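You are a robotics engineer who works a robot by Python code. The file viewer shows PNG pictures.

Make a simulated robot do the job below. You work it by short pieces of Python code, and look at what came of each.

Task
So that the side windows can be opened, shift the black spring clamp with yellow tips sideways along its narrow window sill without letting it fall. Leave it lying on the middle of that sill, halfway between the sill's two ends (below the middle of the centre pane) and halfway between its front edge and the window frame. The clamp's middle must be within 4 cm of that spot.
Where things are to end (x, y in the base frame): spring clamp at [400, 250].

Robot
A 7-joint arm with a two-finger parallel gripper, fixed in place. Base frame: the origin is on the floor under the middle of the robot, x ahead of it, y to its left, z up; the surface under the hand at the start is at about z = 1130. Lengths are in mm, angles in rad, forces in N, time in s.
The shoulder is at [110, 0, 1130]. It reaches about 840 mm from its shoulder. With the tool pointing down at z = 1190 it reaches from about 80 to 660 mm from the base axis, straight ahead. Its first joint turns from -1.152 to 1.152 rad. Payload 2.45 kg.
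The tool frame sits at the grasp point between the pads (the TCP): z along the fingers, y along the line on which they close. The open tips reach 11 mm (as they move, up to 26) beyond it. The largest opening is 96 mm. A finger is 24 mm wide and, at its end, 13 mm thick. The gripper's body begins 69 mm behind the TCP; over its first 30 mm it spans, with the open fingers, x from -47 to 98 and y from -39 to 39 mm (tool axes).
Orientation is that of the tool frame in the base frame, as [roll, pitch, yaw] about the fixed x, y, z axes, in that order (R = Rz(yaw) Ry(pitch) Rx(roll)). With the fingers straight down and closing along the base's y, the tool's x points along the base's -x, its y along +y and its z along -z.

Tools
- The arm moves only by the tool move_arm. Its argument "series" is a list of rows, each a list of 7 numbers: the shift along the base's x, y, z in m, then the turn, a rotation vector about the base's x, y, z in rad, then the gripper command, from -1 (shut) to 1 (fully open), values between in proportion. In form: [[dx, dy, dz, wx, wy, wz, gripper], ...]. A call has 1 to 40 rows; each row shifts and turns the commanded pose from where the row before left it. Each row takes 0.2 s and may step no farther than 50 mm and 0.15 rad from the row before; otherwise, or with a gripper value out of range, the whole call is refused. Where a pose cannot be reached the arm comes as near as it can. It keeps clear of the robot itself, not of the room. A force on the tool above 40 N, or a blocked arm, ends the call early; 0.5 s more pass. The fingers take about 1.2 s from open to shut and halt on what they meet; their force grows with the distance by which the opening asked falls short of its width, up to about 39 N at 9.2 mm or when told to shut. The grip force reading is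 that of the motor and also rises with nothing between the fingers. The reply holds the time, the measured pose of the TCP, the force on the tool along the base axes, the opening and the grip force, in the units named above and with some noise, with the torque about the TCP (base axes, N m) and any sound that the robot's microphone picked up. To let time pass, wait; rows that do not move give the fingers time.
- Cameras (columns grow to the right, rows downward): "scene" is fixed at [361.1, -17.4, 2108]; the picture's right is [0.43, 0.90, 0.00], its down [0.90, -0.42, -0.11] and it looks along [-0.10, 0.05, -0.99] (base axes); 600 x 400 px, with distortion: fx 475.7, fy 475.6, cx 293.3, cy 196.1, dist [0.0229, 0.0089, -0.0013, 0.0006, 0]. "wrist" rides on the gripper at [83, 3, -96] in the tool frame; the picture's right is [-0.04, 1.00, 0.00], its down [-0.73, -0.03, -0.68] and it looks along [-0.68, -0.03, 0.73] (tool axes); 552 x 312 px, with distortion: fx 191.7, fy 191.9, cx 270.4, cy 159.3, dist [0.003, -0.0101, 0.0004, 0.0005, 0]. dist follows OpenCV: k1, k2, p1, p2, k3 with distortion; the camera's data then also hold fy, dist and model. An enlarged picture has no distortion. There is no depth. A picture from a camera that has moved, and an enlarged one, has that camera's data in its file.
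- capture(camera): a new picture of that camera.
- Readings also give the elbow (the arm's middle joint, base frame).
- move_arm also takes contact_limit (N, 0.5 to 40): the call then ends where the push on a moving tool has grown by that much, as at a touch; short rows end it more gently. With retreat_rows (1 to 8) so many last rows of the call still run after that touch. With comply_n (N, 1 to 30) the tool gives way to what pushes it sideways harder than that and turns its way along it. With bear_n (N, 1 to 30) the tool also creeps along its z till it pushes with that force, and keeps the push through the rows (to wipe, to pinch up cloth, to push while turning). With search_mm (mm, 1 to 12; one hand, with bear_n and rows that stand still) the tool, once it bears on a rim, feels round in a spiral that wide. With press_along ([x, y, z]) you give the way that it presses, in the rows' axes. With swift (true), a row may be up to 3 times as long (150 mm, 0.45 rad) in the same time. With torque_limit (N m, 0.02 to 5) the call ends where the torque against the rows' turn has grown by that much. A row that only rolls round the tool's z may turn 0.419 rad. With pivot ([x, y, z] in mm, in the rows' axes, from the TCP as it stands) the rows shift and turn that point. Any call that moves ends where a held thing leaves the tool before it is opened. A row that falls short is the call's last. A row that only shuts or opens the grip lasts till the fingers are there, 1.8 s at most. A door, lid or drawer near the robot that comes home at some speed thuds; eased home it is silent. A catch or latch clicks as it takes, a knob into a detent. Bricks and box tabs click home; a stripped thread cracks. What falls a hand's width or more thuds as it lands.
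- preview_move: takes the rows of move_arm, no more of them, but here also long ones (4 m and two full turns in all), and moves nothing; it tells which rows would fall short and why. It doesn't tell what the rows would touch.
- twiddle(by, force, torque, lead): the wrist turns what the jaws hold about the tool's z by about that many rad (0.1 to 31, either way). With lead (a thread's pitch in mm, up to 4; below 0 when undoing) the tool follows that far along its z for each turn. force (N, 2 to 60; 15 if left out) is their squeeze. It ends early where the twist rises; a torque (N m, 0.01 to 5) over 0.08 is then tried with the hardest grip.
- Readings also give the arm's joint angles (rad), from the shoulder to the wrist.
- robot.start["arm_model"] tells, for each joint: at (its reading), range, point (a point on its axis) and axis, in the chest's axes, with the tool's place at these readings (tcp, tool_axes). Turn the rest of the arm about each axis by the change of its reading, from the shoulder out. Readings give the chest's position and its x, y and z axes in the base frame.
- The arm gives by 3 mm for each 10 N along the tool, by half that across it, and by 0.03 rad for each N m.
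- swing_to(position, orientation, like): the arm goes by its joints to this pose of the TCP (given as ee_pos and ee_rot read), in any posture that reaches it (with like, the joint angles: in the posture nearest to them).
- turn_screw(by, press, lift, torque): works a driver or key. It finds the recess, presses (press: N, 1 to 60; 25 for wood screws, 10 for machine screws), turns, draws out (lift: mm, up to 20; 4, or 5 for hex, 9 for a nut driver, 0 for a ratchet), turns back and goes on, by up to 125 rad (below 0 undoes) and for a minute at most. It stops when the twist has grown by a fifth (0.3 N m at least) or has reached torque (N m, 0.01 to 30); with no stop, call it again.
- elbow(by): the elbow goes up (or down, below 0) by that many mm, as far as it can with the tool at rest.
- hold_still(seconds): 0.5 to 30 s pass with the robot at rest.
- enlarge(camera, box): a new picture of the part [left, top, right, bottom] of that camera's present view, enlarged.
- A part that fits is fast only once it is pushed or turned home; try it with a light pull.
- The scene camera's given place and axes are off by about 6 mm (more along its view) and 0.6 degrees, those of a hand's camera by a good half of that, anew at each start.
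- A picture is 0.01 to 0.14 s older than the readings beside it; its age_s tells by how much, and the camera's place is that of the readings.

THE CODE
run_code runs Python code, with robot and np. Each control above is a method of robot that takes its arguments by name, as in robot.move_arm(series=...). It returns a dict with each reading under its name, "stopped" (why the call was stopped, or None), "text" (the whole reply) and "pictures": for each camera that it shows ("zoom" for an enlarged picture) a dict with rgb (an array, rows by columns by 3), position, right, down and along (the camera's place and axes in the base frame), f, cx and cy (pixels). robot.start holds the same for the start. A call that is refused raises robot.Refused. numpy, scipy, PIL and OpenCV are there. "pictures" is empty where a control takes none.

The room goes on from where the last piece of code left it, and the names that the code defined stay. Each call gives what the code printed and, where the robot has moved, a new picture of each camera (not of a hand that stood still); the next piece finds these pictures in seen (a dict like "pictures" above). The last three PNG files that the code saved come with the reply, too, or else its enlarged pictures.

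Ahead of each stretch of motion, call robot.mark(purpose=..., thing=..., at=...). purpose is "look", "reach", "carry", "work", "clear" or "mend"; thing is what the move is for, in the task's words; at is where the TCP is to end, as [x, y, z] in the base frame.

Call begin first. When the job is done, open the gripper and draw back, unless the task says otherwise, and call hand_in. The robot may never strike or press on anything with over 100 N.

Request:
begin()

```text
The code runs in /workdir/runs/start0.
t: 0.0
ee_pos: [440.9, 106.8, 1331.6]
ee_rot: [3.141, 0.0, 3.14]
wrist_force: [-0.6, 0.2, -0.1]
wrist_torque: [0.0, 0.01, 0.0]
opening: 96.0
grip_force: 0.0
joint angles: [-0.244, 0.122, 0.079, 1.199, -0.01, 1.82, 0.321]
elbow: [173.7, 18.4, 1446.1]
chest position: [109.8, 0.3, 1129.5]
chest axes: [[1.0, -0.0004, 0.0], [0.0004, 1.0, 0.0], [0.0, 0.0, 1.0]]
at 0 s; pictures: scene, wrist
```

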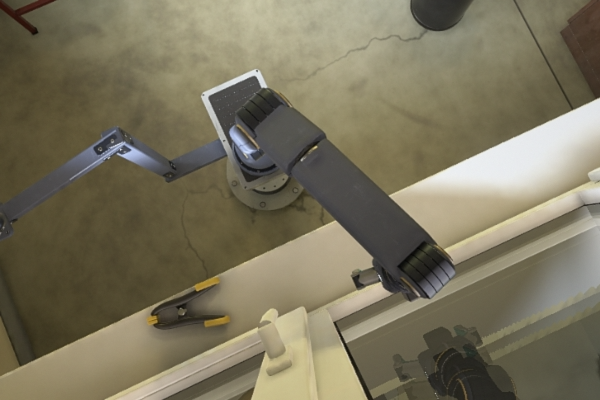

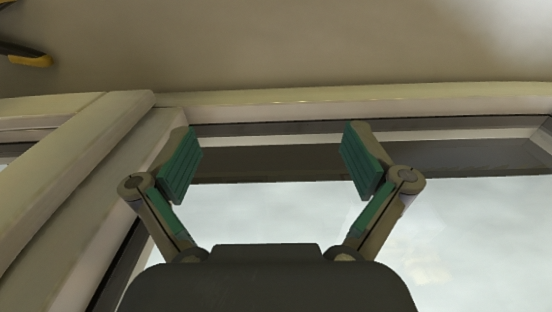

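```python
print(robot.start.keys())
for k,v in robot.start.items():
    if k!='pictures': print(k,v)
for k,p in robot.start['pictures'].items():
    print(k,{a:b for a,b in p.items() if a!='rgb'})
r=robot.enlarge(camera='scene',box=[130,250,250,350])
print(r['text'])
z1=r['pictures']['zoom']; print({a:b for a,b in z1.items() if a!='rgb'}, z1['rgb'].shape)
r=robot.enlarge(camera='wrist',box=[0,0,138,100])
z2=r['pictures']['zoom']; print({a:b for a,b in z2.items() if a!='rgb'}, z2['rgb'].shape)
```

```text
dict_keys(['stopped', 'text', 't', 'ee_pos', 'ee_rot', 'wrist_force', 'wrist_torque', 'opening', 'grip_force', 'joint angles', 'elbow', 'chest position', 'chest axes', 'pictures', 'arm_model'])
stopped None
text t: 0.0
ee_pos: [440.9, 106.8, 1331.6]
ee_rot: [3.141, 0.0, 3.14]
wrist_force: [-0.6, 0.2, -0.1]
wrist_torque: [0.0, 0.01, 0.0]
opening: 96.0
grip_force: 0.0
joint angles: [-0.244, 0.122, 0.079, 1.199, -0.01, 1.82, 0.321]
elbow: [173.7, 18.4, 1446.1]
chest position: [109.8, 0.3, 1129.5]
chest axes: [[1.0, -0.0004, 0.0], [0.0004, 1.0, 0.0], [0.0, 0.0, 1.0]]
t 0.0
ee_pos [440.9, 106.8, 1331.6]
ee_rot [3.141, 0.0, 3.14]
wrist_force [-0.6, 0.2, -0.1]
wrist_torque [0.0, 0.01, 0.0]
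opening 96.0
grip_force 0.0
joint angles [-0.244, 0.122, 0.079, 1.199, -0.01, 1.82, 0.321]
elbow [173.7, 18.4, 1446.1]
chest position [109.8, 0.3, 1129.5]
chest axes [[1.0, -0.0004, 0.0], [0.0004, 1.0, 0.0], [0.0, 0.0, 1.0]]
arm_model {'at': [-0.24504, 0.12165, 0.07802, 1.19887, -0.00977, 1.82125, 0.32079], 'range': [[-1.11701, 1.11701], [-1.46608, 2.05949], [-2.56563, 2.56563], [0.03491, 2.56563], [-2.86234, 2.86234], [-2.00713, 2.00713], [-3.00197, 3.00197]], 'point': [[0.0, 0.0, -116.0], [0.0, 0.0, 0.0], [11.4, 2.8, 96.0], [64.1, 18.3, 316.7], [145.2, 44.9, 367.2], [331.3, 106.5, 417.4], [331.3, 106.5, 352.4]], 'axis': [[0.0, 0.0, -1.0], [-0.2427, 0.9701, 0.0], [0.1177, 0.0294, 0.9926], [-0.3169, 0.9484, 0.0094], [0.9196, 0.3048, 0.248], [-0.3146, 0.9492, 0.0], [0.0002, 0.0, -1.0]], 'slides': [False, False, False, False, False, False, False], 'tcp': [331.3, 106.5, 200.8], 'tool_axes': [[-1.0, 0.0008, -0.0002], [0.0008, 1.0, 0.0], [0.0002, 0.0, -1.0]]}
scene {'position': array([ 361.1,  -17.4, 2108. ]), 'right': array([0.4257, 0.9049, 0.    ]), 'down': array([ 0.8998, -0.4233, -0.1061]), 'along': array([-0.096 ,  0.0452, -0.9944]), 'f': 475.7, 'cx': 293.3, 'cy': 196.1, 'fy': 475.6, 'dist': array([ 0.0229,  0.0089, -0.0013,  0.0006,  0.    ]), 'model': 'radial', 'age_s': 0.037}
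wrist {'position': array([ 357.5,  109.6, 1428.6]), 'right': array([ 4.210e-02,  9.991e-01, -6.000e-04]), 'down': array([ 0.7331, -0.0305,  0.6794]), 'along': array([ 0.6788, -0.029 , -0.7337]), 'f': 191.7, 'cx': 270.4, 'cy': 159.3, 'fy': 191.9, 'dist': array([ 0.003 , -0.0101,  0.0004,  0.0005,  0.    ]), 'model': 'radial', 'age_s': 0.044}
3.96 times; it has an f, cx and cy of its own
{'position': array([ 361.1,  -17.4, 2108. ]), 'right': array([0.4257, 0.9049, 0.    ]), 'down': array([ 0.8998, -0.4233, -0.1061]), 'along': array([-0.096 ,  0.0452, -0.9944]), 'f': 1885.1, 'cx': 708.3, 'cy': -213.5, 'age_s': 0.037} (396, 600, 3)
{'position': array([ 357.5,  109.6, 1428.6]), 'right': array([ 4.210e-02,  9.991e-01, -6.000e-04]), 'down': array([ 0.7331, -0.0305,  0.6794]), 'along': array([ 0.6788, -0.029 , -0.7337]), 'f': 506.7, 'cx': 851.8, 'cy': 471.4, 'age_s': 0.044} (315, 552, 3)
at 0 s; pictures: 002_zoom.png, 003_zoom.png
```

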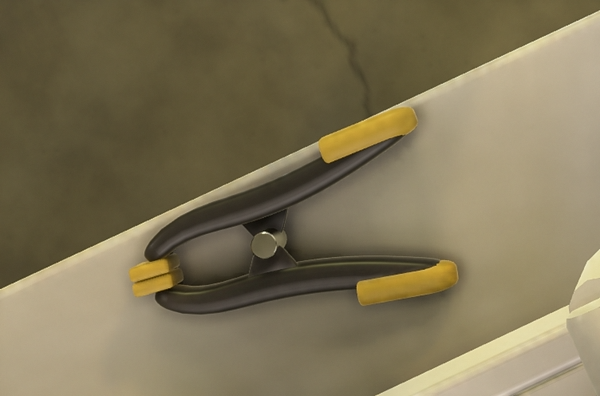

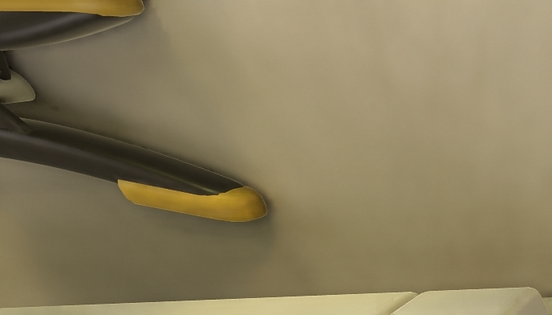

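```python
import cv2
from PIL import Image, ImageDraw
def ray(p,u,v):
    fx=p['f'];fy=p.get('fy',fx)
    if 'dist' in p:
        K=np.array([[fx,0,p['cx']],[0,fy,p['cy']],[0,0,1]])
        x,y=cv2.undistortPoints(np.array([[[u,v]]],float),K,np.array(p['dist']))[0,0]
    else: x,y=(u-p['cx'])/fx,(v-p['cy'])/fy
    d=np.array(p['right'])*x+np.array(p['down'])*y+np.array(p['along'])
    return np.array(p['position']),d/np.linalg.norm(d)
def atz(p,u,v,z):
    o,d=ray(p,u,v); return o+d*(z-o[2])/d[2]
def proj(p,P):
    P=np.asarray(P,float)-p['position']
    x=P@p['right'];y=P@p['down'];z=P@p['along']
    x=x/z;y=y/z
    if 'dist' in p:
        k1,k2,p1,p2,k3=p['dist'];r2=x*x+y*y
        s=1+k1*r2+k2*r2**2+k3*r2**3
        x,y=x*s+2*p1*x*y+p2*(r2+2*x*x),y*s+p1*(r2+2*y*y)+2*p2*x*y
    return np.stack([x*p['f']+p['cx'],y*p.get('fy',p['f'])+p['cy']],-1)
def tri(obs):
    A=np.zeros((3,3));b=np.zeros(3);R=[]
    for p,u,v in obs:
        o,d=ray(p,u,v);M=np.eye(3)-np.outer(d,d);A+=M;b+=M@o;R.append((o,M))
    X=np.linalg.solve(A,b)
    return X.round(1),[round(float(np.linalg.norm(M@(X-o))),1) for o,M in R]
def ortho(p,z,xr,yr,s,name,step=50):
    xs=np.arange(xr[0],xr[1],1/s);ys=np.arange(yr[0],yr[1],1/s)
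    Y,X=np.meshgrid(ys,xs)
    uv=proj(p,np.stack([X,Y,np.full_like(X,z)],-1)).astype(np.float32)
    im=Image.fromarray(cv2.remap(np.ascontiguousarray(p['rgb']),uv[...,0],uv[...,1],cv2.INTER_CUBIC))
    d=ImageDraw.Draw(im,'RGBA')
    for x in range(int(np.ceil(xr[0]/step)*step),xr[1],step):
        d.line([(0,(x-xr[0])*s),(im.size[0],(x-xr[0])*s)],fill=(0,255,255,80));d.text((2,(x-xr[0])*s),str(x),fill=(255,0,0,255))
    for y in range(int(np.ceil(yr[0]/step)*step),yr[1],step):
        d.line([((y-yr[0])*s,0),((y-yr[0])*s,im.size[1])],fill=(0,255,255,80));d.text(((y-yr[0])*s,2),str(y),fill=(255,0,0,255))
    im.save(name)
S0=robot.start['pictures']['scene'];W0=robot.start['pictures']['wrist']
ortho(S0,1130,(200,650),(-550,800),1,'o1.png')
ortho(z1,1145,(280,480),(-320,-60),4,'o2.png',20)
print('far handle end',tri([(z1,458,273),(z2,267,207)]))
print('far sleeve start',tri([(z1,358,284),(z2,119,181)]))
print('near handle end',tri([(z1,417,120),(z2,143,5)]))
for n,(u,v) in dict(tip=(130,281),pivot=(264,245),h1=(416,119),h2=(458,273)).items(): print(n,atz(z1,u,v,1145).round(1))
for (u,v) in [(0,289),(300,150),(600,10)]: print('edge',atz(z1,u,v,1130).round(1))
r=robot.enlarge(camera='scene',box=[220,280,400,400]);z3=r['pictures']['zoom'];Image.fromarray(z3['rgb']).save('z3.png')
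```

```text
far handle end (array([ 428.9, -191.8, 1146.7]), [7.2, 7.2])
far sleeve start (array([ 411.6, -235.1, 1162.7]), [7.2, 7.2])
near handle end (array([ 352.4, -177.4, 1150.2]), [6.2, 6.2])
tip [ 370.  -340.9 1145. ]
pivot [ 382.4 -273.2 1145. ]
h1 [ 358.  -178.8 1145. ]
h2 [ 436.2 -191.  1145. ]
edge [ 345.7 -407.2 1130. ]
edge [ 346.9 -241.4 1130. ]
edge [ 347.7  -72.7 1130. ]
at 0 s; pictures: o1.png, o2.png, z3.png
```

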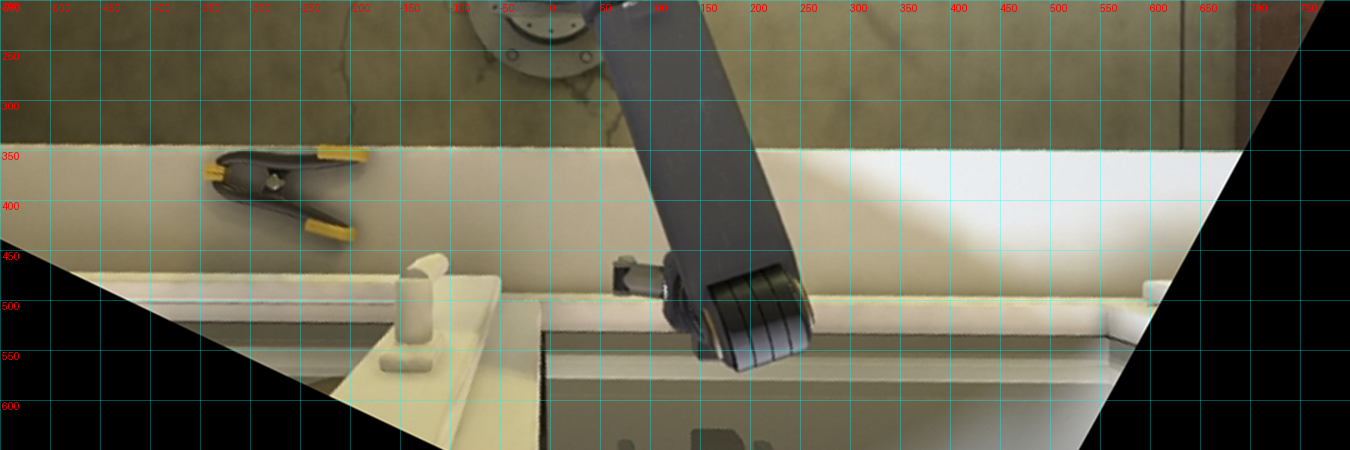

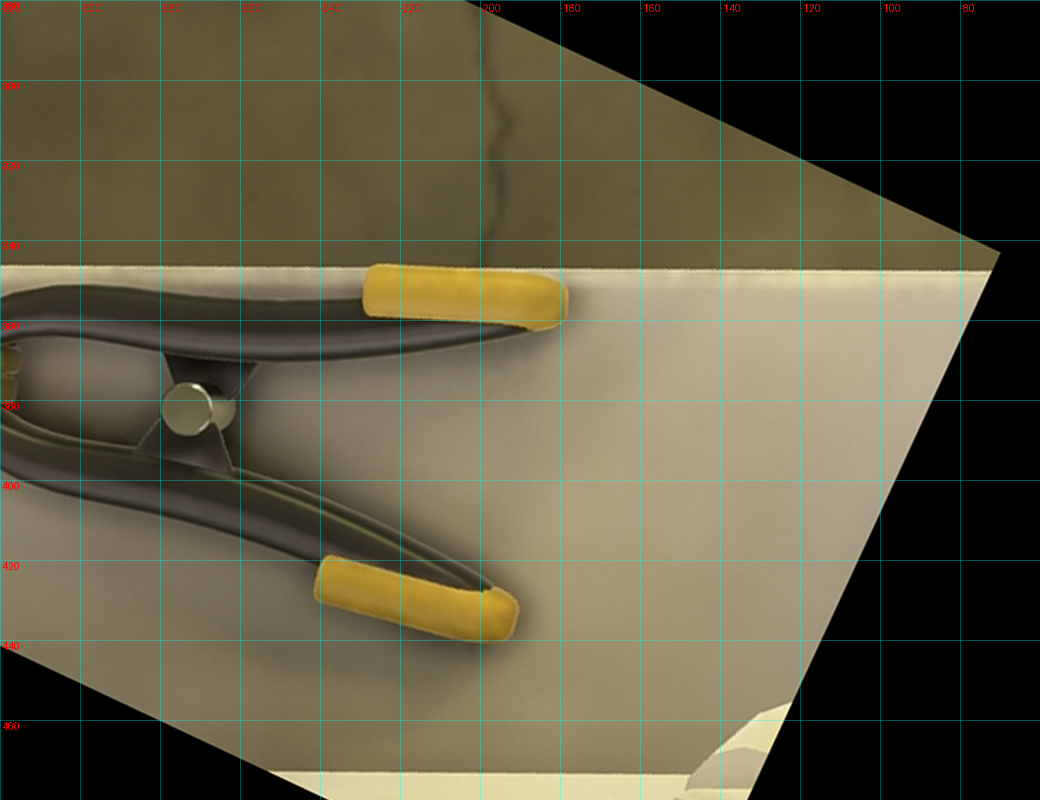

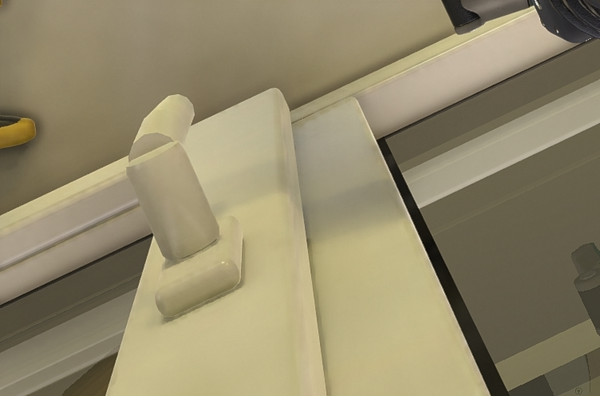

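```python
ortho(W0,1130,(300,600),(-350,600),1.3,'o1.png')
r=robot.enlarge(camera='scene',box=[335,225,470,315]);z4=r['pictures']['zoom']
im=Image.fromarray(z4['rgb']).resize((1200,800),Image.BICUBIC);d=ImageDraw.Draw(im)
for P in [(440.9-12,106.8-48,1320.6),(440.9+12,106.8-48,1320.6),(440.9-12,106.8-61,1320.6),(440.9+12,106.8-61,1320.6),(440.9,106.8-75,1370),(441,106.8,1547)]:
    u,v=proj(z4,P)*2;d.ellipse([u-3,v-3,u+3,v+3],fill='red')
im.save('z4.png')
Image.fromarray(W0['rgb']).resize((1380,780),Image.BICUBIC).save('w.png')
print(atz(z2,267,207,1142),atz(z2,143,5,1142))
```

```text
[ 422.77054769 -197.72883591 1142.        ] [ 345.91862476 -185.50310554 1142.        ]
at 0 s; pictures: o1.png, z4.png, w.png
```

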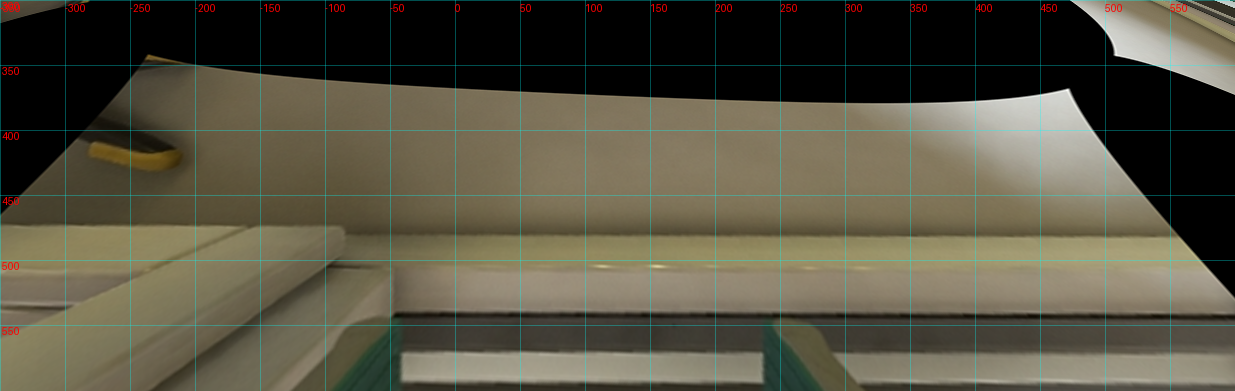

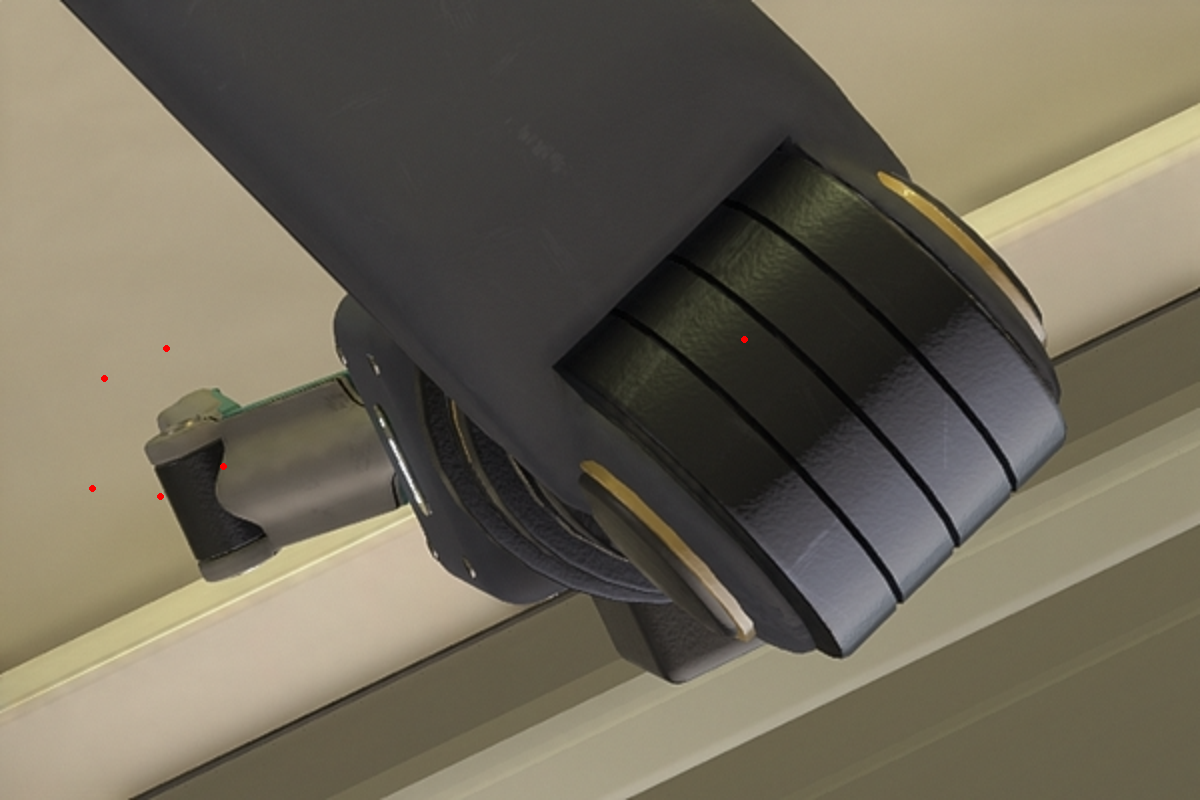

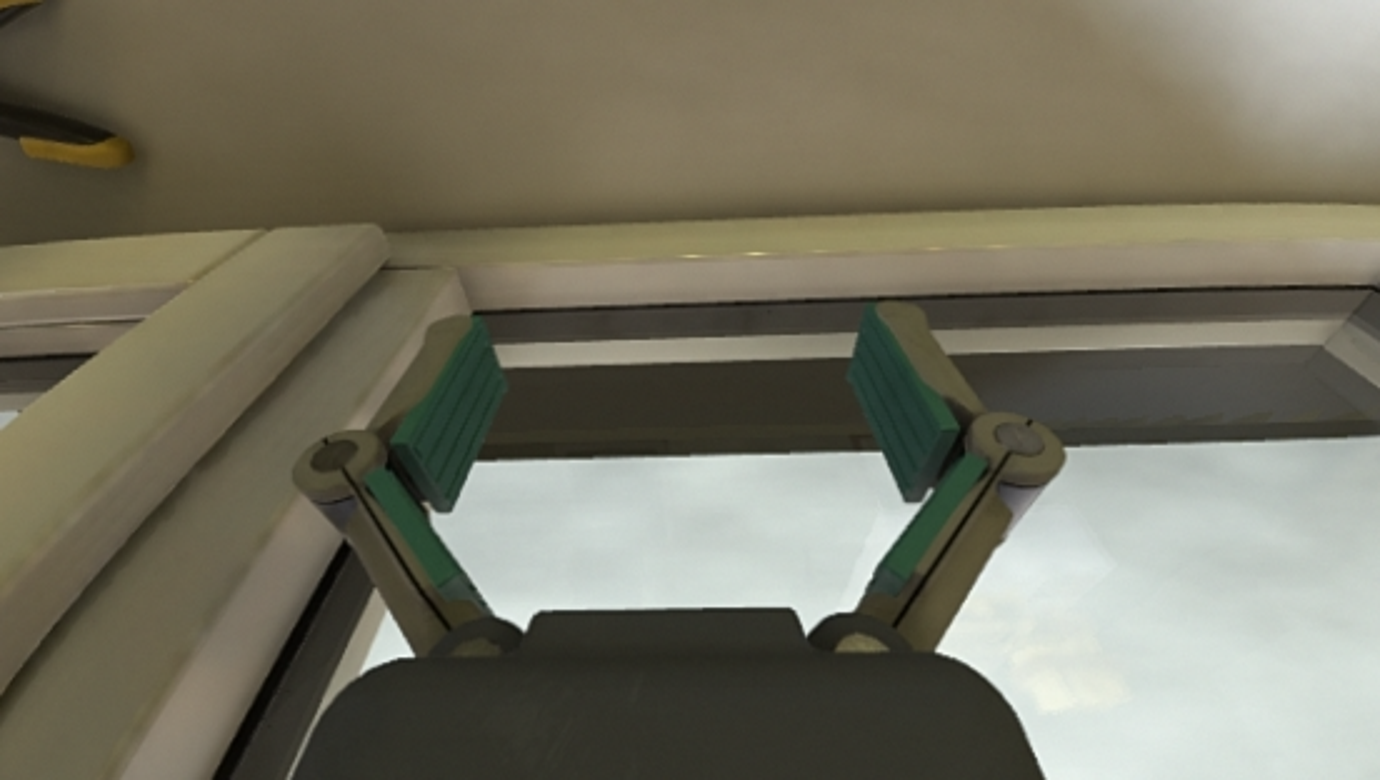

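```python
def atx(p,u,v,x):
    o,d=ray(p,u,v); return o+d*(x-o[0])/d[0]
tcp=np.array(robot.start['ee_pos'])
for n,(u,v,x) in dict(kL=(293,470,427),kR=(1065,450,427),kLc=(333,455,425),kRc=(1018,437,425),tipL=(482,317,429),tipR=(868,304,429),tipLf=(508,382,453),tipRf=(848,372,453)).items():
    print(n,(atx(W0,u/2.5-0.3,v/2.5-0.3,x)-tcp).round(1))
from scipy.spatial.transform import Rotation as Rot
def bez(P,t):
    P=[np.array(p,float) for p in P]
    while len(P)>1: P=[a*(1-t)+b*t for a,b in zip(P[:-1],P[1:])]
    return P[0]
def path(P,n):
    T=np.linspace(0,1,400);Q=np.array([bez(P,t) for t in T]);L=np.r_[0,np.cumsum(np.linalg.norm(np.diff(Q,axis=0),axis=1))]
    v=np.minimum(1,np.minimum(np.arange(n)+.6,n-np.arange(n)-.4)/3.5);s=np.r_[0,np.cumsum(v)]/v.sum()
    return np.array([bez(P,np.interp(a*L[-1],L,T)) for a in s]),s
Q,s=path([tcp,(300,70,1250),(300,-150,1230),(368,-281,1230)],20)
yaw=np.radians(80.2)*s
rows=[[*((Q[i+1]-Q[i])/1000),0,0,yaw[i+1]-yaw[i],1-0.36*min(1,(i+1)/5)] for i in range(len(Q)-1)]
rows=[[float(a) for a in r_] for r_ in rows]
for q,a in zip(Q,yaw):
    R=Rot.from_euler('xyz',[np.pi,0,np.pi+a]).as_matrix()
    pts=np.array([(-47,39,-80),(-47,-39,-80),(-16,-82,-30),(-16,82,-30),(98,-39,-90)])@R.T+q
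    j=pts[:,0].argmax()
    print(q.round(),round(a,2),'front-most',pts[j].round(),'wrist-handle dist',np.hypot(q[0]-418,q[1]+82).round())
print(robot.preview_move(series=rows)['text'])
```

```text
kL [-13.9 -74.3  38.7]
kR [-13.9  71.2  38.8]
kLc [-15.9 -66.2  36.9]
kRc [-15.9  62.7  37.1]
tipL [-11.9 -54.5 -16.3]
tipR [-11.9  51.6 -15.8]
tipLf [ 12.1 -54.1 -16.4]
tipRf [ 12.1  51.  -16. ]
[ 441.  107. 1332.] 0.0 front-most [ 488.  146. 1412.] wrist-handle dist 190.0
[ 437.  106. 1329.] 0.01 front-most [ 484.   67. 1409.] wrist-handle dist 189.0
[ 426.  102. 1323.] 0.05 front-most [ 475.   66. 1403.] wrist-handle dist 184.0
[ 410.   95. 1313.] 0.11 front-most [ 461.   61. 1393.] wrist-handle dist 177.0
[ 390.   81. 1301.] 0.2 front-most [ 443.   52. 1381.] wrist-handle dist 166.0
[ 372.   64. 1289.] 0.28 front-most [ 428.   39. 1369.] wrist-handle dist 153.0
[ 357.   43. 1279.] 0.37 front-most [ 414.   23. 1359.] wrist-handle dist 139.0
[ 345.   20. 1269.] 0.45 front-most [ 404.    5. 1349.] wrist-handle dist 126.0
[ 336.   -5. 1261.] 0.53 front-most [ 396.  -15. 1341.] wrist-handle dist 113.0
[ 329.  -31. 1255.] 0.62 front-most [ 390.  -36. 1335.] wrist-handle dist 102.0
[ 325.  -58. 1249.] 0.7 front-most [ 391. -110. 1279.] wrist-handle dist 96.0
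[ 324.  -85. 1244.] 0.78 front-most [ 393. -132. 1274.] wrist-handle dist 94.0
[ 324. -112. 1240.] 0.87 front-most [ 397. -153. 1270.] wrist-handle dist 99.0
[ 326. -140. 1237.] 0.95 front-most [ 402. -174. 1267.] wrist-handle dist 108.0
[ 330. -167. 1235.] 1.03 front-most [ 409. -195. 1265.] wrist-handle dist 122.0
[ 336. -194. 1233.] 1.12 front-most [ 417. -215. 1263.] wrist-handle dist 139.0
[ 343. -220. 1231.] 1.2 front-most [ 426. -235. 1261.] wrist-handle dist 157.0
[ 352. -246. 1230.] 1.29 front-most [ 436. -254. 1260.] wrist-handle dist 177.0
[ 360. -265. 1230.] 1.35 front-most [ 444. -268. 1260.] wrist-handle dist 192.0
[ 366. -277. 1230.] 1.39 front-most [ 449. -276. 1260.] wrist-handle dist 202.0
[ 368. -281. 1230.] 1.4 front-most [ 452. -279. 1260.] wrist-handle dist 205.0
every row is in reach
at 0 s; pictures: scene, wrist
```

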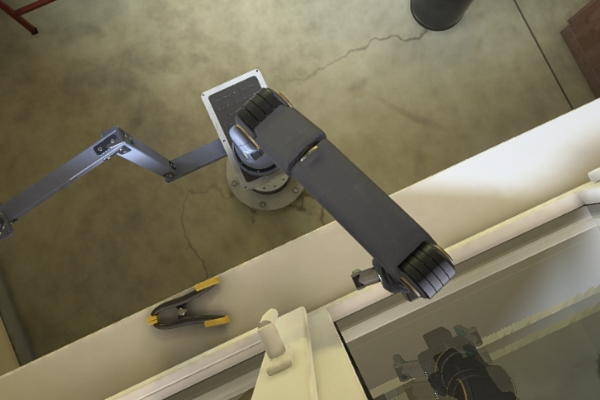

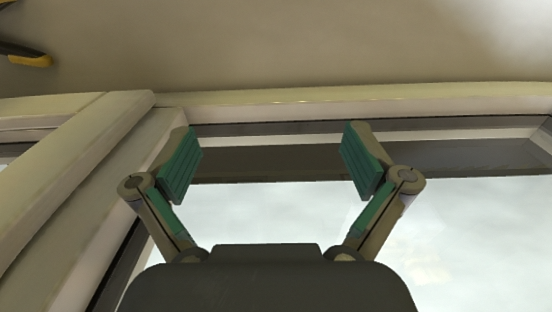

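```python
robot.mark(purpose='reach',thing='spring clamp',at=[369,-280,1157])
r1=robot.move_arm(series=rows);print(r1['text'])
W1=r1['pictures'].get('wrist');S1=r1['pictures'].get('scene')
```

```text
t: 4.4
ee_pos: [367.8, -281.3, 1229.2]
ee_rot: [3.137, -0.002, -1.741]
wrist_force: [1.0, -0.2, 0.6]
wrist_torque: [0.05, -0.01, 0.03]
opening: 78.5
grip_force: 0.0
joint angles: [0.096, 0.258, -0.918, 1.475, 0.201, 1.51, -2.41]
elbow: [205.8, -33.4, 1438.8]
joints allow a turn about the tool's z of: [6.109, -0.698]
chest position: [109.8, 0.3, 1129.5]
chest axes: [[1.0, 0.0, 0.0], [0.0, 1.0, 0.0], [0.0, 0.0, 1.0]]
at 4 s; pictures: scene, wrist
```

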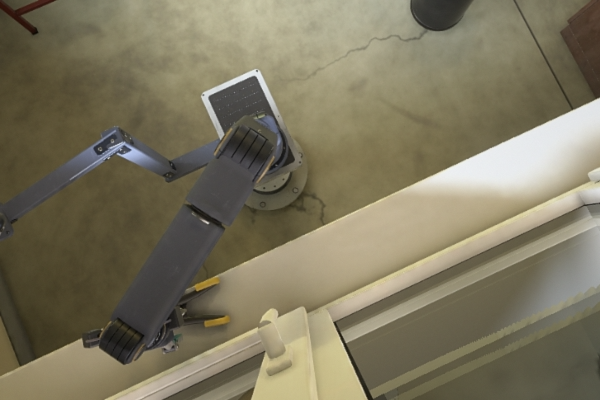

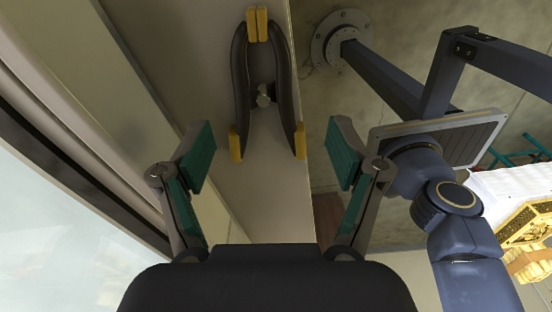

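```python
W1=seen['wrist'];S1=seen['scene']
r=robot.enlarge(camera='wrist',box=[180,0,350,96]);z5=r['pictures']['zoom']
r=robot.enlarge(camera='wrist',box=[180,80,350,176]);z6=r['pictures']['zoom']
Image.fromarray(z5['rgb']).resize((z5['rgb'].shape[1]*2,z5['rgb'].shape[0]*2),Image.BICUBIC).save('z5.png')
Image.fromarray(z6['rgb']).resize((z6['rgb'].shape[1]*2,z6['rgb'].shape[0]*2),Image.BICUBIC).save('z6.png')
ortho(W1,1142,(300,480),(-370,-150),4,'o3.png',20)
print({a:b for a,b in W1.items() if a!='rgb'})
```

```text
{'position': array([ 350.8, -362.2, 1326.4]), 'right': array([-0.9779,  0.2092,  0.0025]), 'down': array([0.1554, 0.7183, 0.6782]), 'along': array([ 0.14  ,  0.6636, -0.7349]), 'f': 191.7, 'cx': 270.4, 'cy': 159.3, 'fy': 191.9, 'dist': array([ 0.003 , -0.0101,  0.0004,  0.0005,  0.    ]), 'model': 'radial', 'age_s': 0.044}
at 4 s; pictures: z5.png, z6.png, o3.png
```

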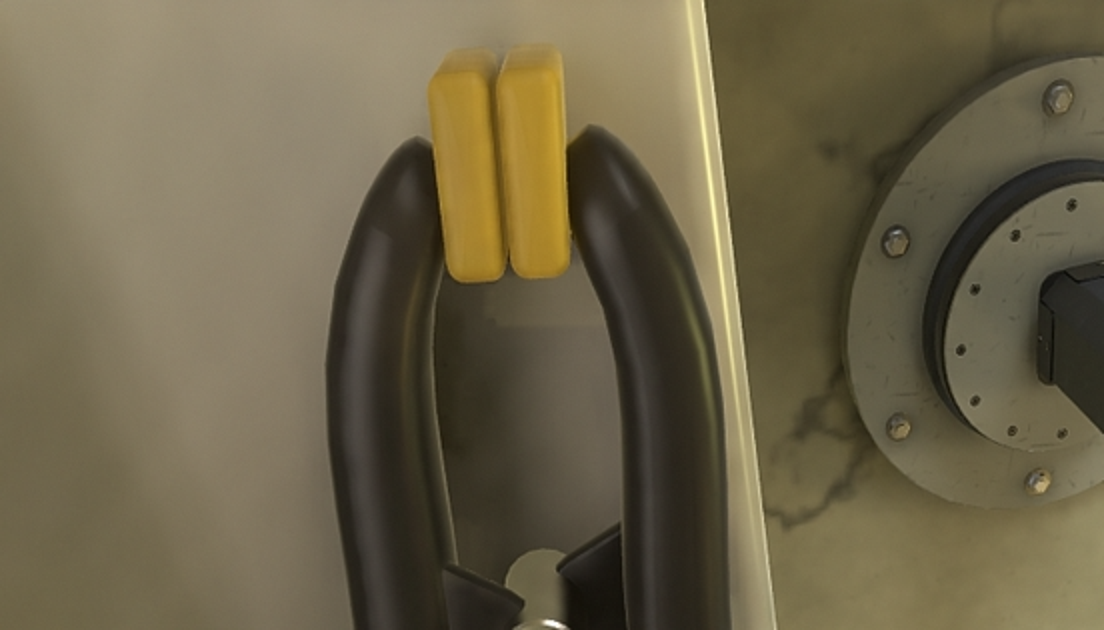

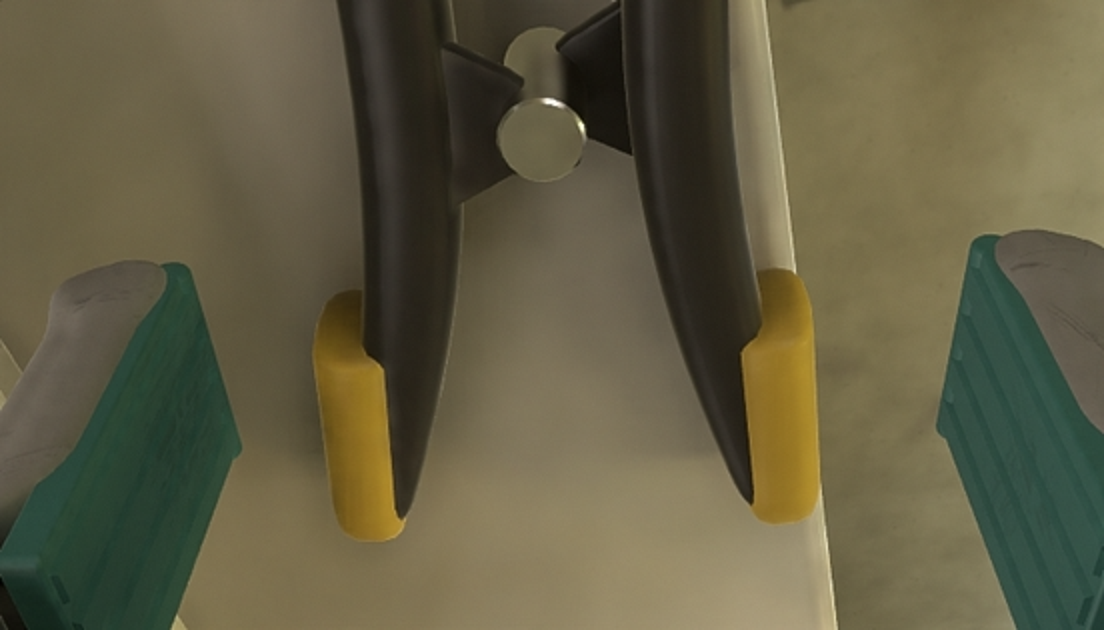

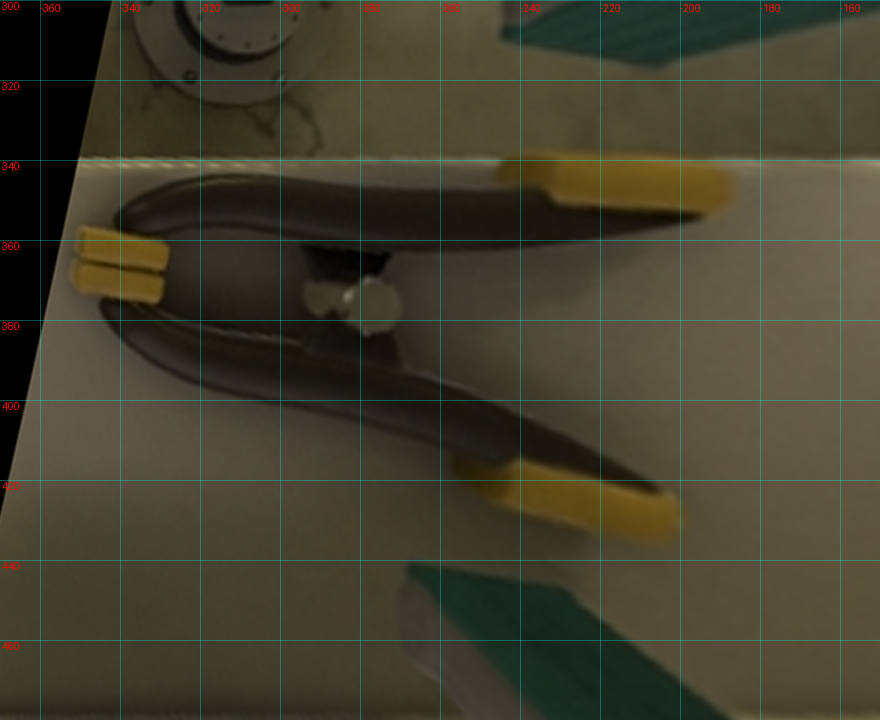

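```python
print('sleeve top inner corner',tri([(z2,119,181),(z6,380/2,362/2)]))
print('black tip far',tri([(z2,240,188),(z6,402/2,518/2)]))
print('pivot bottom +y edge',tri([(z2,36,92),(z6,541/2,98/2)]))
for z in (1128,1130,1132,1134): print('bottom',atz(z6,540/2,63/2,z).round(1))
for z in (1150,1153,1156,1159): print('top',atz(z6,542/2,140/2,z).round(1))
# fingertips in tool frame
def tool(r): return Rot.from_euler('xyz',r['ee_rot']).as_matrix(),np.array(r['ee_pos'])
R,t=tool(r1)
def attool(p,u,v,ax,val,R,t):
    o,d=ray(p,u,v);o=R.T@(o-t);d=R.T@d;return (o+d*(val-o[ax])/d[ax]).round(1)
for n,(u,v,y) in dict(Ln=(187,265,-39.3),Lf=(242,450,-39.3),Rn=(974,238,39.3),Rf=(937,430,39.3)).items(): print(n,attool(z6,u/2,v/2,1,y,R,t))
for z in (1130,):
    print('edge',atz(z5,704/2,0,z),atz(z6,836/2,628/2,z))
# silhouette centroid from scene zoom
m=np.zeros(z1['rgb'].shape[:2],np.uint8)
polys=[[(146,250),(180,215),(270,183),(322,158),(320,140),(405,107),(417,120),(400,142),(330,185),(260,220),(200,235),(160,258)],[(157,295),(200,288),(300,262),(380,255),(450,262),(458,280),(362,305),(357,290),(280,298),(190,314),(165,308)],[(130,268),(178,254),(184,280),(135,296)],[(243,225),(288,210),(285,245),(297,265),(248,275),(252,245)]]
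for P in polys: cv2.fillPoly(m,[np.array(P,np.int32)],1)
v,u=np.nonzero(m);print('centroid',atz(z1,u.mean(),v.mean(),1142),'pivot',atz(z1,264,245,1155),'tip',atz(z1,132,282,1152),'h',(atz(z1,416,119,1138)+atz(z1,458,273,1138))/2)
```

```text
sleeve top inner corner (array([ 408.3, -248.7, 1153.3]), [2.3, 2.3])
black tip far (array([ 417.7, -204.9, 1142.9]), [4.2, 4.2])
pivot bottom +y edge (array([ 374.2, -278.2, 1130.7]), [1.8, 1.8])
bottom [ 375.1 -282.8 1128. ]
bottom [ 374.9 -283.6 1130. ]
bottom [ 374.6 -284.4 1132. ]
bottom [ 374.4 -285.2 1134. ]
top [ 374.9 -280.1 1150. ]
top [ 374.5 -281.5 1153. ]
top [ 374.1 -282.9 1156. ]
top [ 373.7 -284.3 1159. ]
Ln [ 18.6 -39.3  11. ]
Lf [ -5.4 -39.3  11. ]
Rn [17.3 39.3 13.2]
Rf [-7.3 39.3 13.2]
edge [ 338.43372934 -349.88357803 1130.        ] [ 338.66922175 -138.06571844 1130.        ]
centroid [ 384.56499715 -259.98524686 1142.        ] pivot [ 382.1353761  -270.57837415 1155.        ] tip [ 370.79851993 -337.88256213 1152.        ] h [ 397.34832099 -186.10507937 1138.        ]
at 4 s; pictures: none, as the robot has not moved
```

```python
def seg(d,n,g,w=(0,0,0),g0=None):
    t=np.linspace(0,1,n+1);s=3*t**2-2*t**3;s=.7*s+.3*t
    return [[float(a) for a in (*(np.array(d)*(s[i+1]-s[i])/1000),*(np.array(w)*(s[i+1]-s[i])),g if g0 is None else g0+(g-g0)*t[i+1])] for i in range(n)]
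robot.mark(purpose='reach',thing='spring clamp',at=[375.3,-277,1157])
r2=robot.move_arm(series=seg((7.4,4.2,-72.3),7,0.64,(0,0,0.015)));print(r2['text'])
```

```text
t: 6.2
ee_pos: [375.9, -278.1, 1156.7]
ee_rot: [3.138, 0.0, -1.728]
wrist_force: [-0.2, -0.2, 0.2]
wrist_torque: [-0.01, -0.01, 0.02]
opening: 78.5
grip_force: 0.0
joint angles: [0.07, 0.302, -0.911, 1.681, 0.244, 1.283, -2.443]
elbow: [219.9, -31.4, 1430.7]
joints allow a turn about the tool's z of: [6.109, -0.698]
chest position: [109.8, 0.3, 1129.5]
chest axes: [[1.0, 0.0, 0.0], [0.0, 1.0, 0.0], [0.0, 0.0, 1.0]]
at 6 s; pictures: scene, wrist
```

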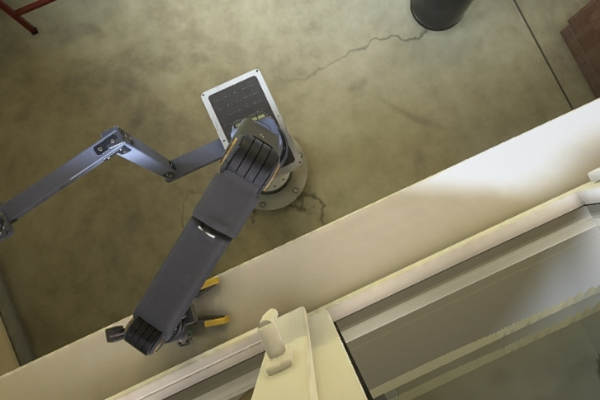

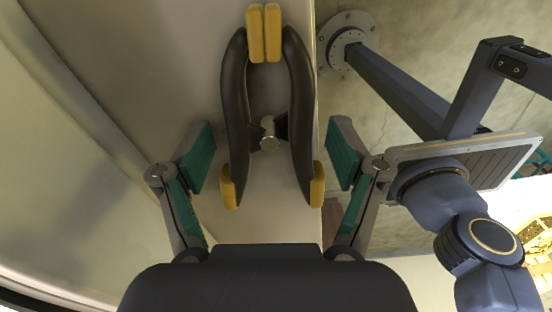

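```python
W2=seen['wrist']
r=robot.enlarge(camera='wrist',box=[185,90,355,186]);z7=r['pictures']['zoom']
Image.fromarray(z7['rgb']).resize((1104,630),Image.BICUBIC).save('z7.png')
print(tri([(z6,271,70),(W2,269.5,144.5)]),tri([(z6,270,31.5),(W2,268.5,123)]))
R,t=tool(r2)
print(attool(W2,269.5,144.5,2,0,R,t),attool(W2,268.5,123,2,21,R,t))
```

```text
(array([ 374.5, -285.3, 1161.1]), [1.1, 1.1]) (array([ 374.8, -287.7, 1140.1]), [1.1, 1.1])
[ 3.6 -1.   0. ] [ 6.6 -1.7 21. ]
at 6 s; pictures: z7.png
```

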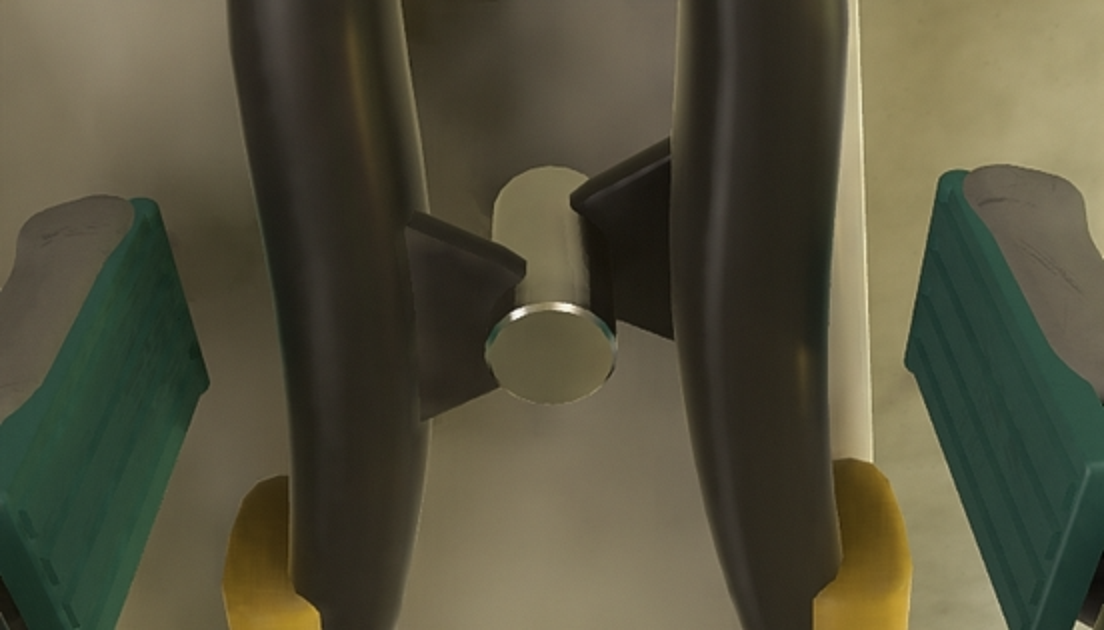

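```python
G=-0.2
r3=robot.move_arm(series=[[0,0,0,0,0,0,G],[0,0,0,0,0,0,G]]);print(r3['text'])
```

```text
t: 7.6
ee_pos: [376.2, -277.3, 1158.0]
ee_rot: [3.138, 0.002, -1.728]
wrist_force: [0.1, 0.6, 0.8]
mean force: [0.15, -0.01, 0.62]
wrist_torque: [0.0, -0.04, -0.02]
opening: 57.7
grip_force: 38.8
joint angles: [0.07, 0.3, -0.909, 1.679, 0.243, 1.285, -2.443]
elbow: [219.9, -31.4, 1430.7]
joints allow a turn about the tool's z of: [6.109, -0.698]
chest position: [109.8, 0.3, 1129.5]
chest axes: [[1.0, 0.0, 0.0], [0.0, 1.0, 0.0], [0.0, 0.0, 1.0]]
at 8 s; pictures: scene, wrist
```

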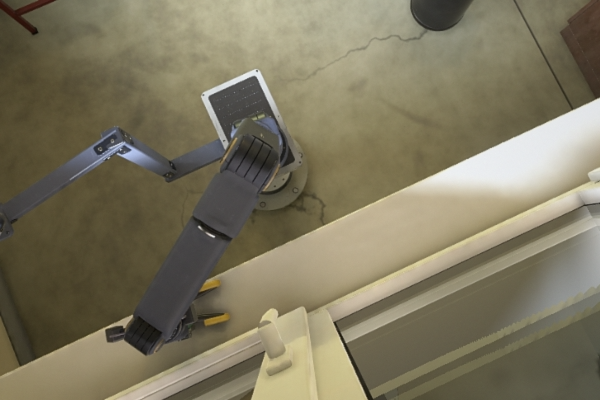

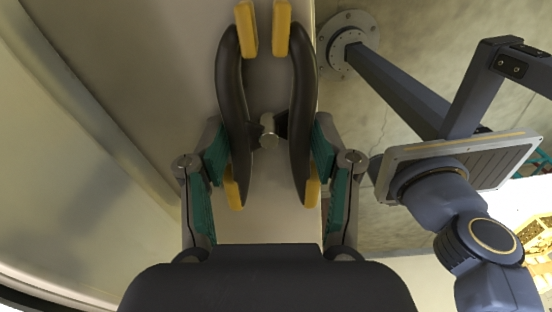

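```python
print('plate top',atx(z3,203,304,465).round(),'neck root',atx(z3,192,243,455).round())
zz=atx(z3,192,243,455)[2];k=atz(z3,153,160,zz);print('neck end',k.round())
o,d=ray(z3,176,112);print('lever low end',(o+d*np.linalg.norm(k[:2]-o[:2])/np.linalg.norm(d[:2])).round())
robot.mark(purpose='carry',thing='spring clamp',at=[400,244,1157])
r4=robot.move_arm(series=seg((0,4,25),4,G));print(r4['text'])
```

```text
plate top [ 465.  -80. 1631.] neck root [ 455.  -80. 1591.]
neck end [ 426.  -81. 1591.]
lever low end [ 428.  -79. 1476.]
t: 8.8
ee_pos: [376.7, -274.0, 1181.9]
ee_rot: [3.138, 0.0, -1.728]
wrist_force: [-0.6, -0.2, -1.3]
wrist_torque: [-0.02, 0.01, -0.02]
opening: 57.7
grip_force: 38.7
joint angles: [0.054, 0.269, -0.913, 1.627, 0.213, 1.354, -2.41]
elbow: [209.2, -26.2, 1435.0]
joints allow a turn about the tool's z of: [6.109, -0.698]
chest position: [109.8, 0.3, 1129.5]
chest axes: [[1.0, 0.0, 0.0], [0.0, 1.0, 0.0], [0.0, 0.0, 1.0]]
at 9 s; pictures: scene, wrist
```

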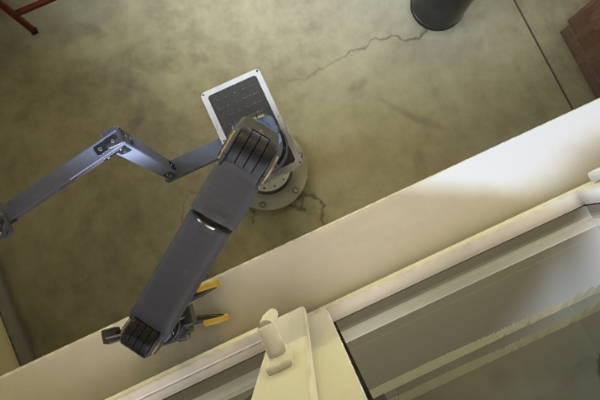

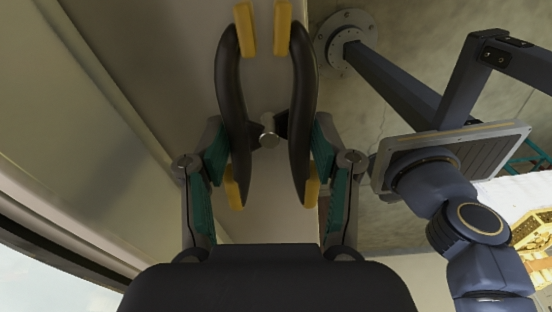

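```python
p0=np.array([376,-273.3,1182.])
Q,s=path([p0,(365,-50,1184),(365,100,1186),(400,230,1186),(400,244,1174)],26)
rows=[[float(a) for a in (*((Q[i+1]-Q[i])/1000),0,0,0.155*(s[i+1]-s[i]),G)] for i in range(len(Q)-1)]
pv=robot.preview_move(series=rows)['text'];print(pv);print(Q.round()[::2])
if 'every row' in pv:
    robot.mark(purpose='carry',thing='spring clamp',at=[400,244,1157])
    r5=robot.move_arm(series=rows);print(r5['text'])
```

```text
every row is in reach
[[ 376. -273. 1182.]
 [ 375. -259. 1182.]
 [ 374. -219. 1182.]
 [ 372. -173. 1183.]
 [ 371. -128. 1183.]
 [ 370.  -82. 1184.]
 [ 371.  -36. 1184.]
 [ 372.   10. 1184.]
 [ 375.   55. 1185.]
 [ 379.  101. 1184.]
 [ 384.  146. 1184.]
 [ 391.  192. 1182.]
 [ 398.  231. 1178.]
 [ 400.  244. 1174.]]
t: 14.3
ee_pos: [399.9, 244.6, 1174.2]
ee_rot: [-3.14, 0.005, -1.574]
wrist_force: [0.5, -0.5, -1.2]
wrist_torque: [0.0, 0.0, -0.05]
opening: 57.7
grip_force: 39.3
joint angles: [-0.689, 0.176, 0.012, 1.663, -0.002, 1.299, -0.864]
elbow: [172.8, 53.9, 1443.5]
joints allow a turn about the tool's z of: [3.84, -2.094]
chest position: [109.8, 0.3, 1129.5]
chest axes: [[1.0, 0.0, 0.0], [0.0, 1.0, 0.0], [0.0, 0.0, 1.0]]
at 14 s; pictures: scene, wrist
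```

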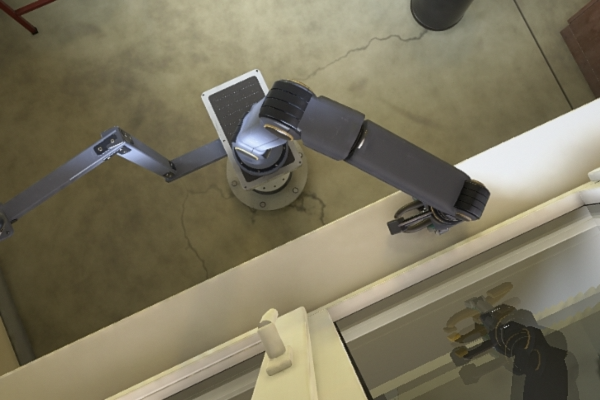

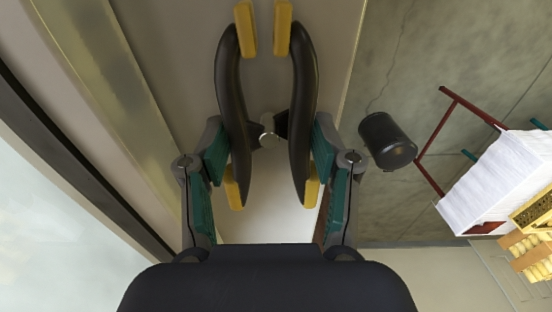

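```python
robot.mark(purpose='carry',thing='spring clamp',at=[400,244,1157])
r6=robot.move_arm(series=[[0,0,-d/1000,0,0,0,G] for d in (4,4.5,4,2.5,1.5,1,0.8)],contact_limit=4);print(r6['text'])
```

```text
t: 16.5
ee_pos: [399.6, 243.7, 1157.4]
ee_rot: [-3.14, 0.005, -1.574]
wrist_force: [-0.5, 0.4, 0.1]
wrist_torque: [0.03, 0.01, 0.0]
opening: 57.7
grip_force: 39.2
joint angles: [-0.686, 0.187, 0.014, 1.705, -0.002, 1.246, -0.866]
elbow: [179.3, 55.3, 1440.8]
joints allow a turn about the tool's z of: [3.84, -2.094]
chest position: [109.8, 0.3, 1129.5]
chest axes: [[1.0, 0.0, 0.0], [0.0, 1.0, 0.0], [0.0, 0.0, 1.0]]
stopped in row 7: the force on the tool changed by as much as was asked; the commanded pose now lies on the row's line, as far along as the tool got
at 16 s; pictures: scene, wrist
```

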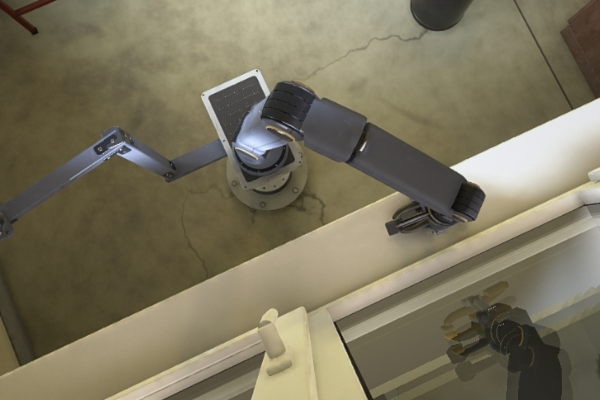

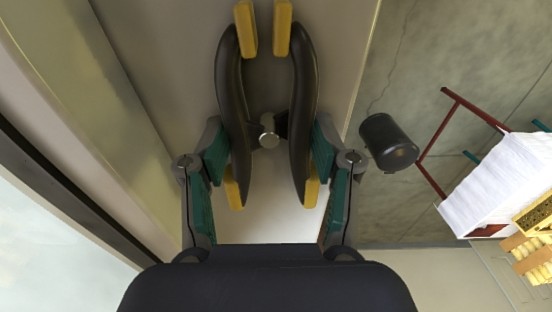

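```python
robot.mark(purpose='clear',thing='spring clamp',at=[320,244,1290])
r7=robot.move_arm(series=[[0,0,0,0,0,0,g] for g in (0.1,0.25,0.4,0.64)]);print(r7['text'])
```

```text
t: 17.6
ee_pos: [399.7, 243.6, 1157.3]
ee_rot: [-3.14, 0.005, -1.576]
wrist_force: [0.9, 0.9, -0.2]
mean force: [-0.07, 0.05, 0.17]
wrist_torque: [0.0, -0.01, 0.01]
opening: 79.1
grip_force: 0.1
joint angles: [-0.686, 0.187, 0.014, 1.705, -0.002, 1.246, -0.866]
elbow: [179.3, 55.3, 1440.8]
joints allow a turn about the tool's z of: [3.84, -2.094]
chest position: [109.8, 0.3, 1129.5]
chest axes: [[1.0, 0.0, 0.0], [0.0, 1.0, 0.0], [0.0, 0.0, 1.0]]
at 18 s; pictures: scene, wrist
```

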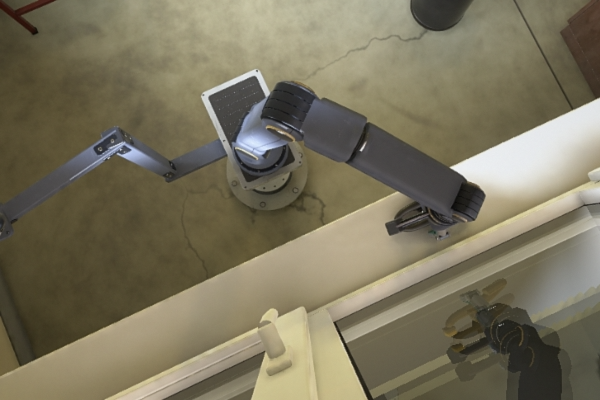

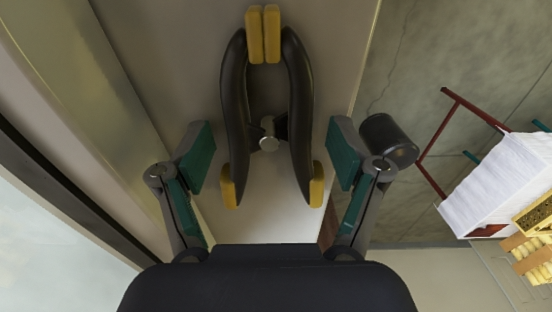

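```python
p0=np.array([400,244,1157.])
Q,s=path([p0,(400,244,1230),(400,244,1280),(320,244,1290)],10)
rows=[[float(a) for a in (*((Q[i+1]-Q[i])/1000),0,0,0,0.64 if i<6 else min(1,0.64+0.13*(i-5)))] for i in range(len(Q)-1)]
pv=robot.preview_move(series=rows)['text'];print(pv);print(Q.round())
if 'every row' in pv:
    robot.mark(purpose='clear',thing='spring clamp',at=[320,244,1290])
    r8=robot.move_arm(series=rows);print(r8['text'])
```

```text
every row is in reach
[[ 400.  244. 1157.]
 [ 400.  244. 1162.]
 [ 400.  244. 1174.]
 [ 400.  244. 1193.]
 [ 397.  244. 1219.]
 [ 391.  244. 1245.]
 [ 377.  244. 1267.]
 [ 355.  244. 1281.]
 [ 336.  244. 1287.]
 [ 324.  244. 1289.]
 [ 320.  244. 1290.]]
t: 20.0
ee_pos: [320.5, 243.6, 1290.1]
ee_rot: [-3.142, 0.006, -1.576]
wrist_force: [-0.9, 0.7, 0.9]
wrist_torque: [-0.01, 0.04, 0.02]
opening: 96.0
grip_force: 0.0
joint angles: [-0.757, 0.0, 0.099, 1.482, 0.003, 1.656, -0.709]
elbow: [125.2, 22.2, 1450.1]
joints allow a turn about the tool's z of: [3.665, -2.269]
chest position: [109.8, 0.3, 1129.5]
chest axes: [[1.0, 0.0, 0.0], [0.0, 1.0, 0.0], [0.0, 0.0, 1.0]]
at 20 s; pictures: scene, wrist
```

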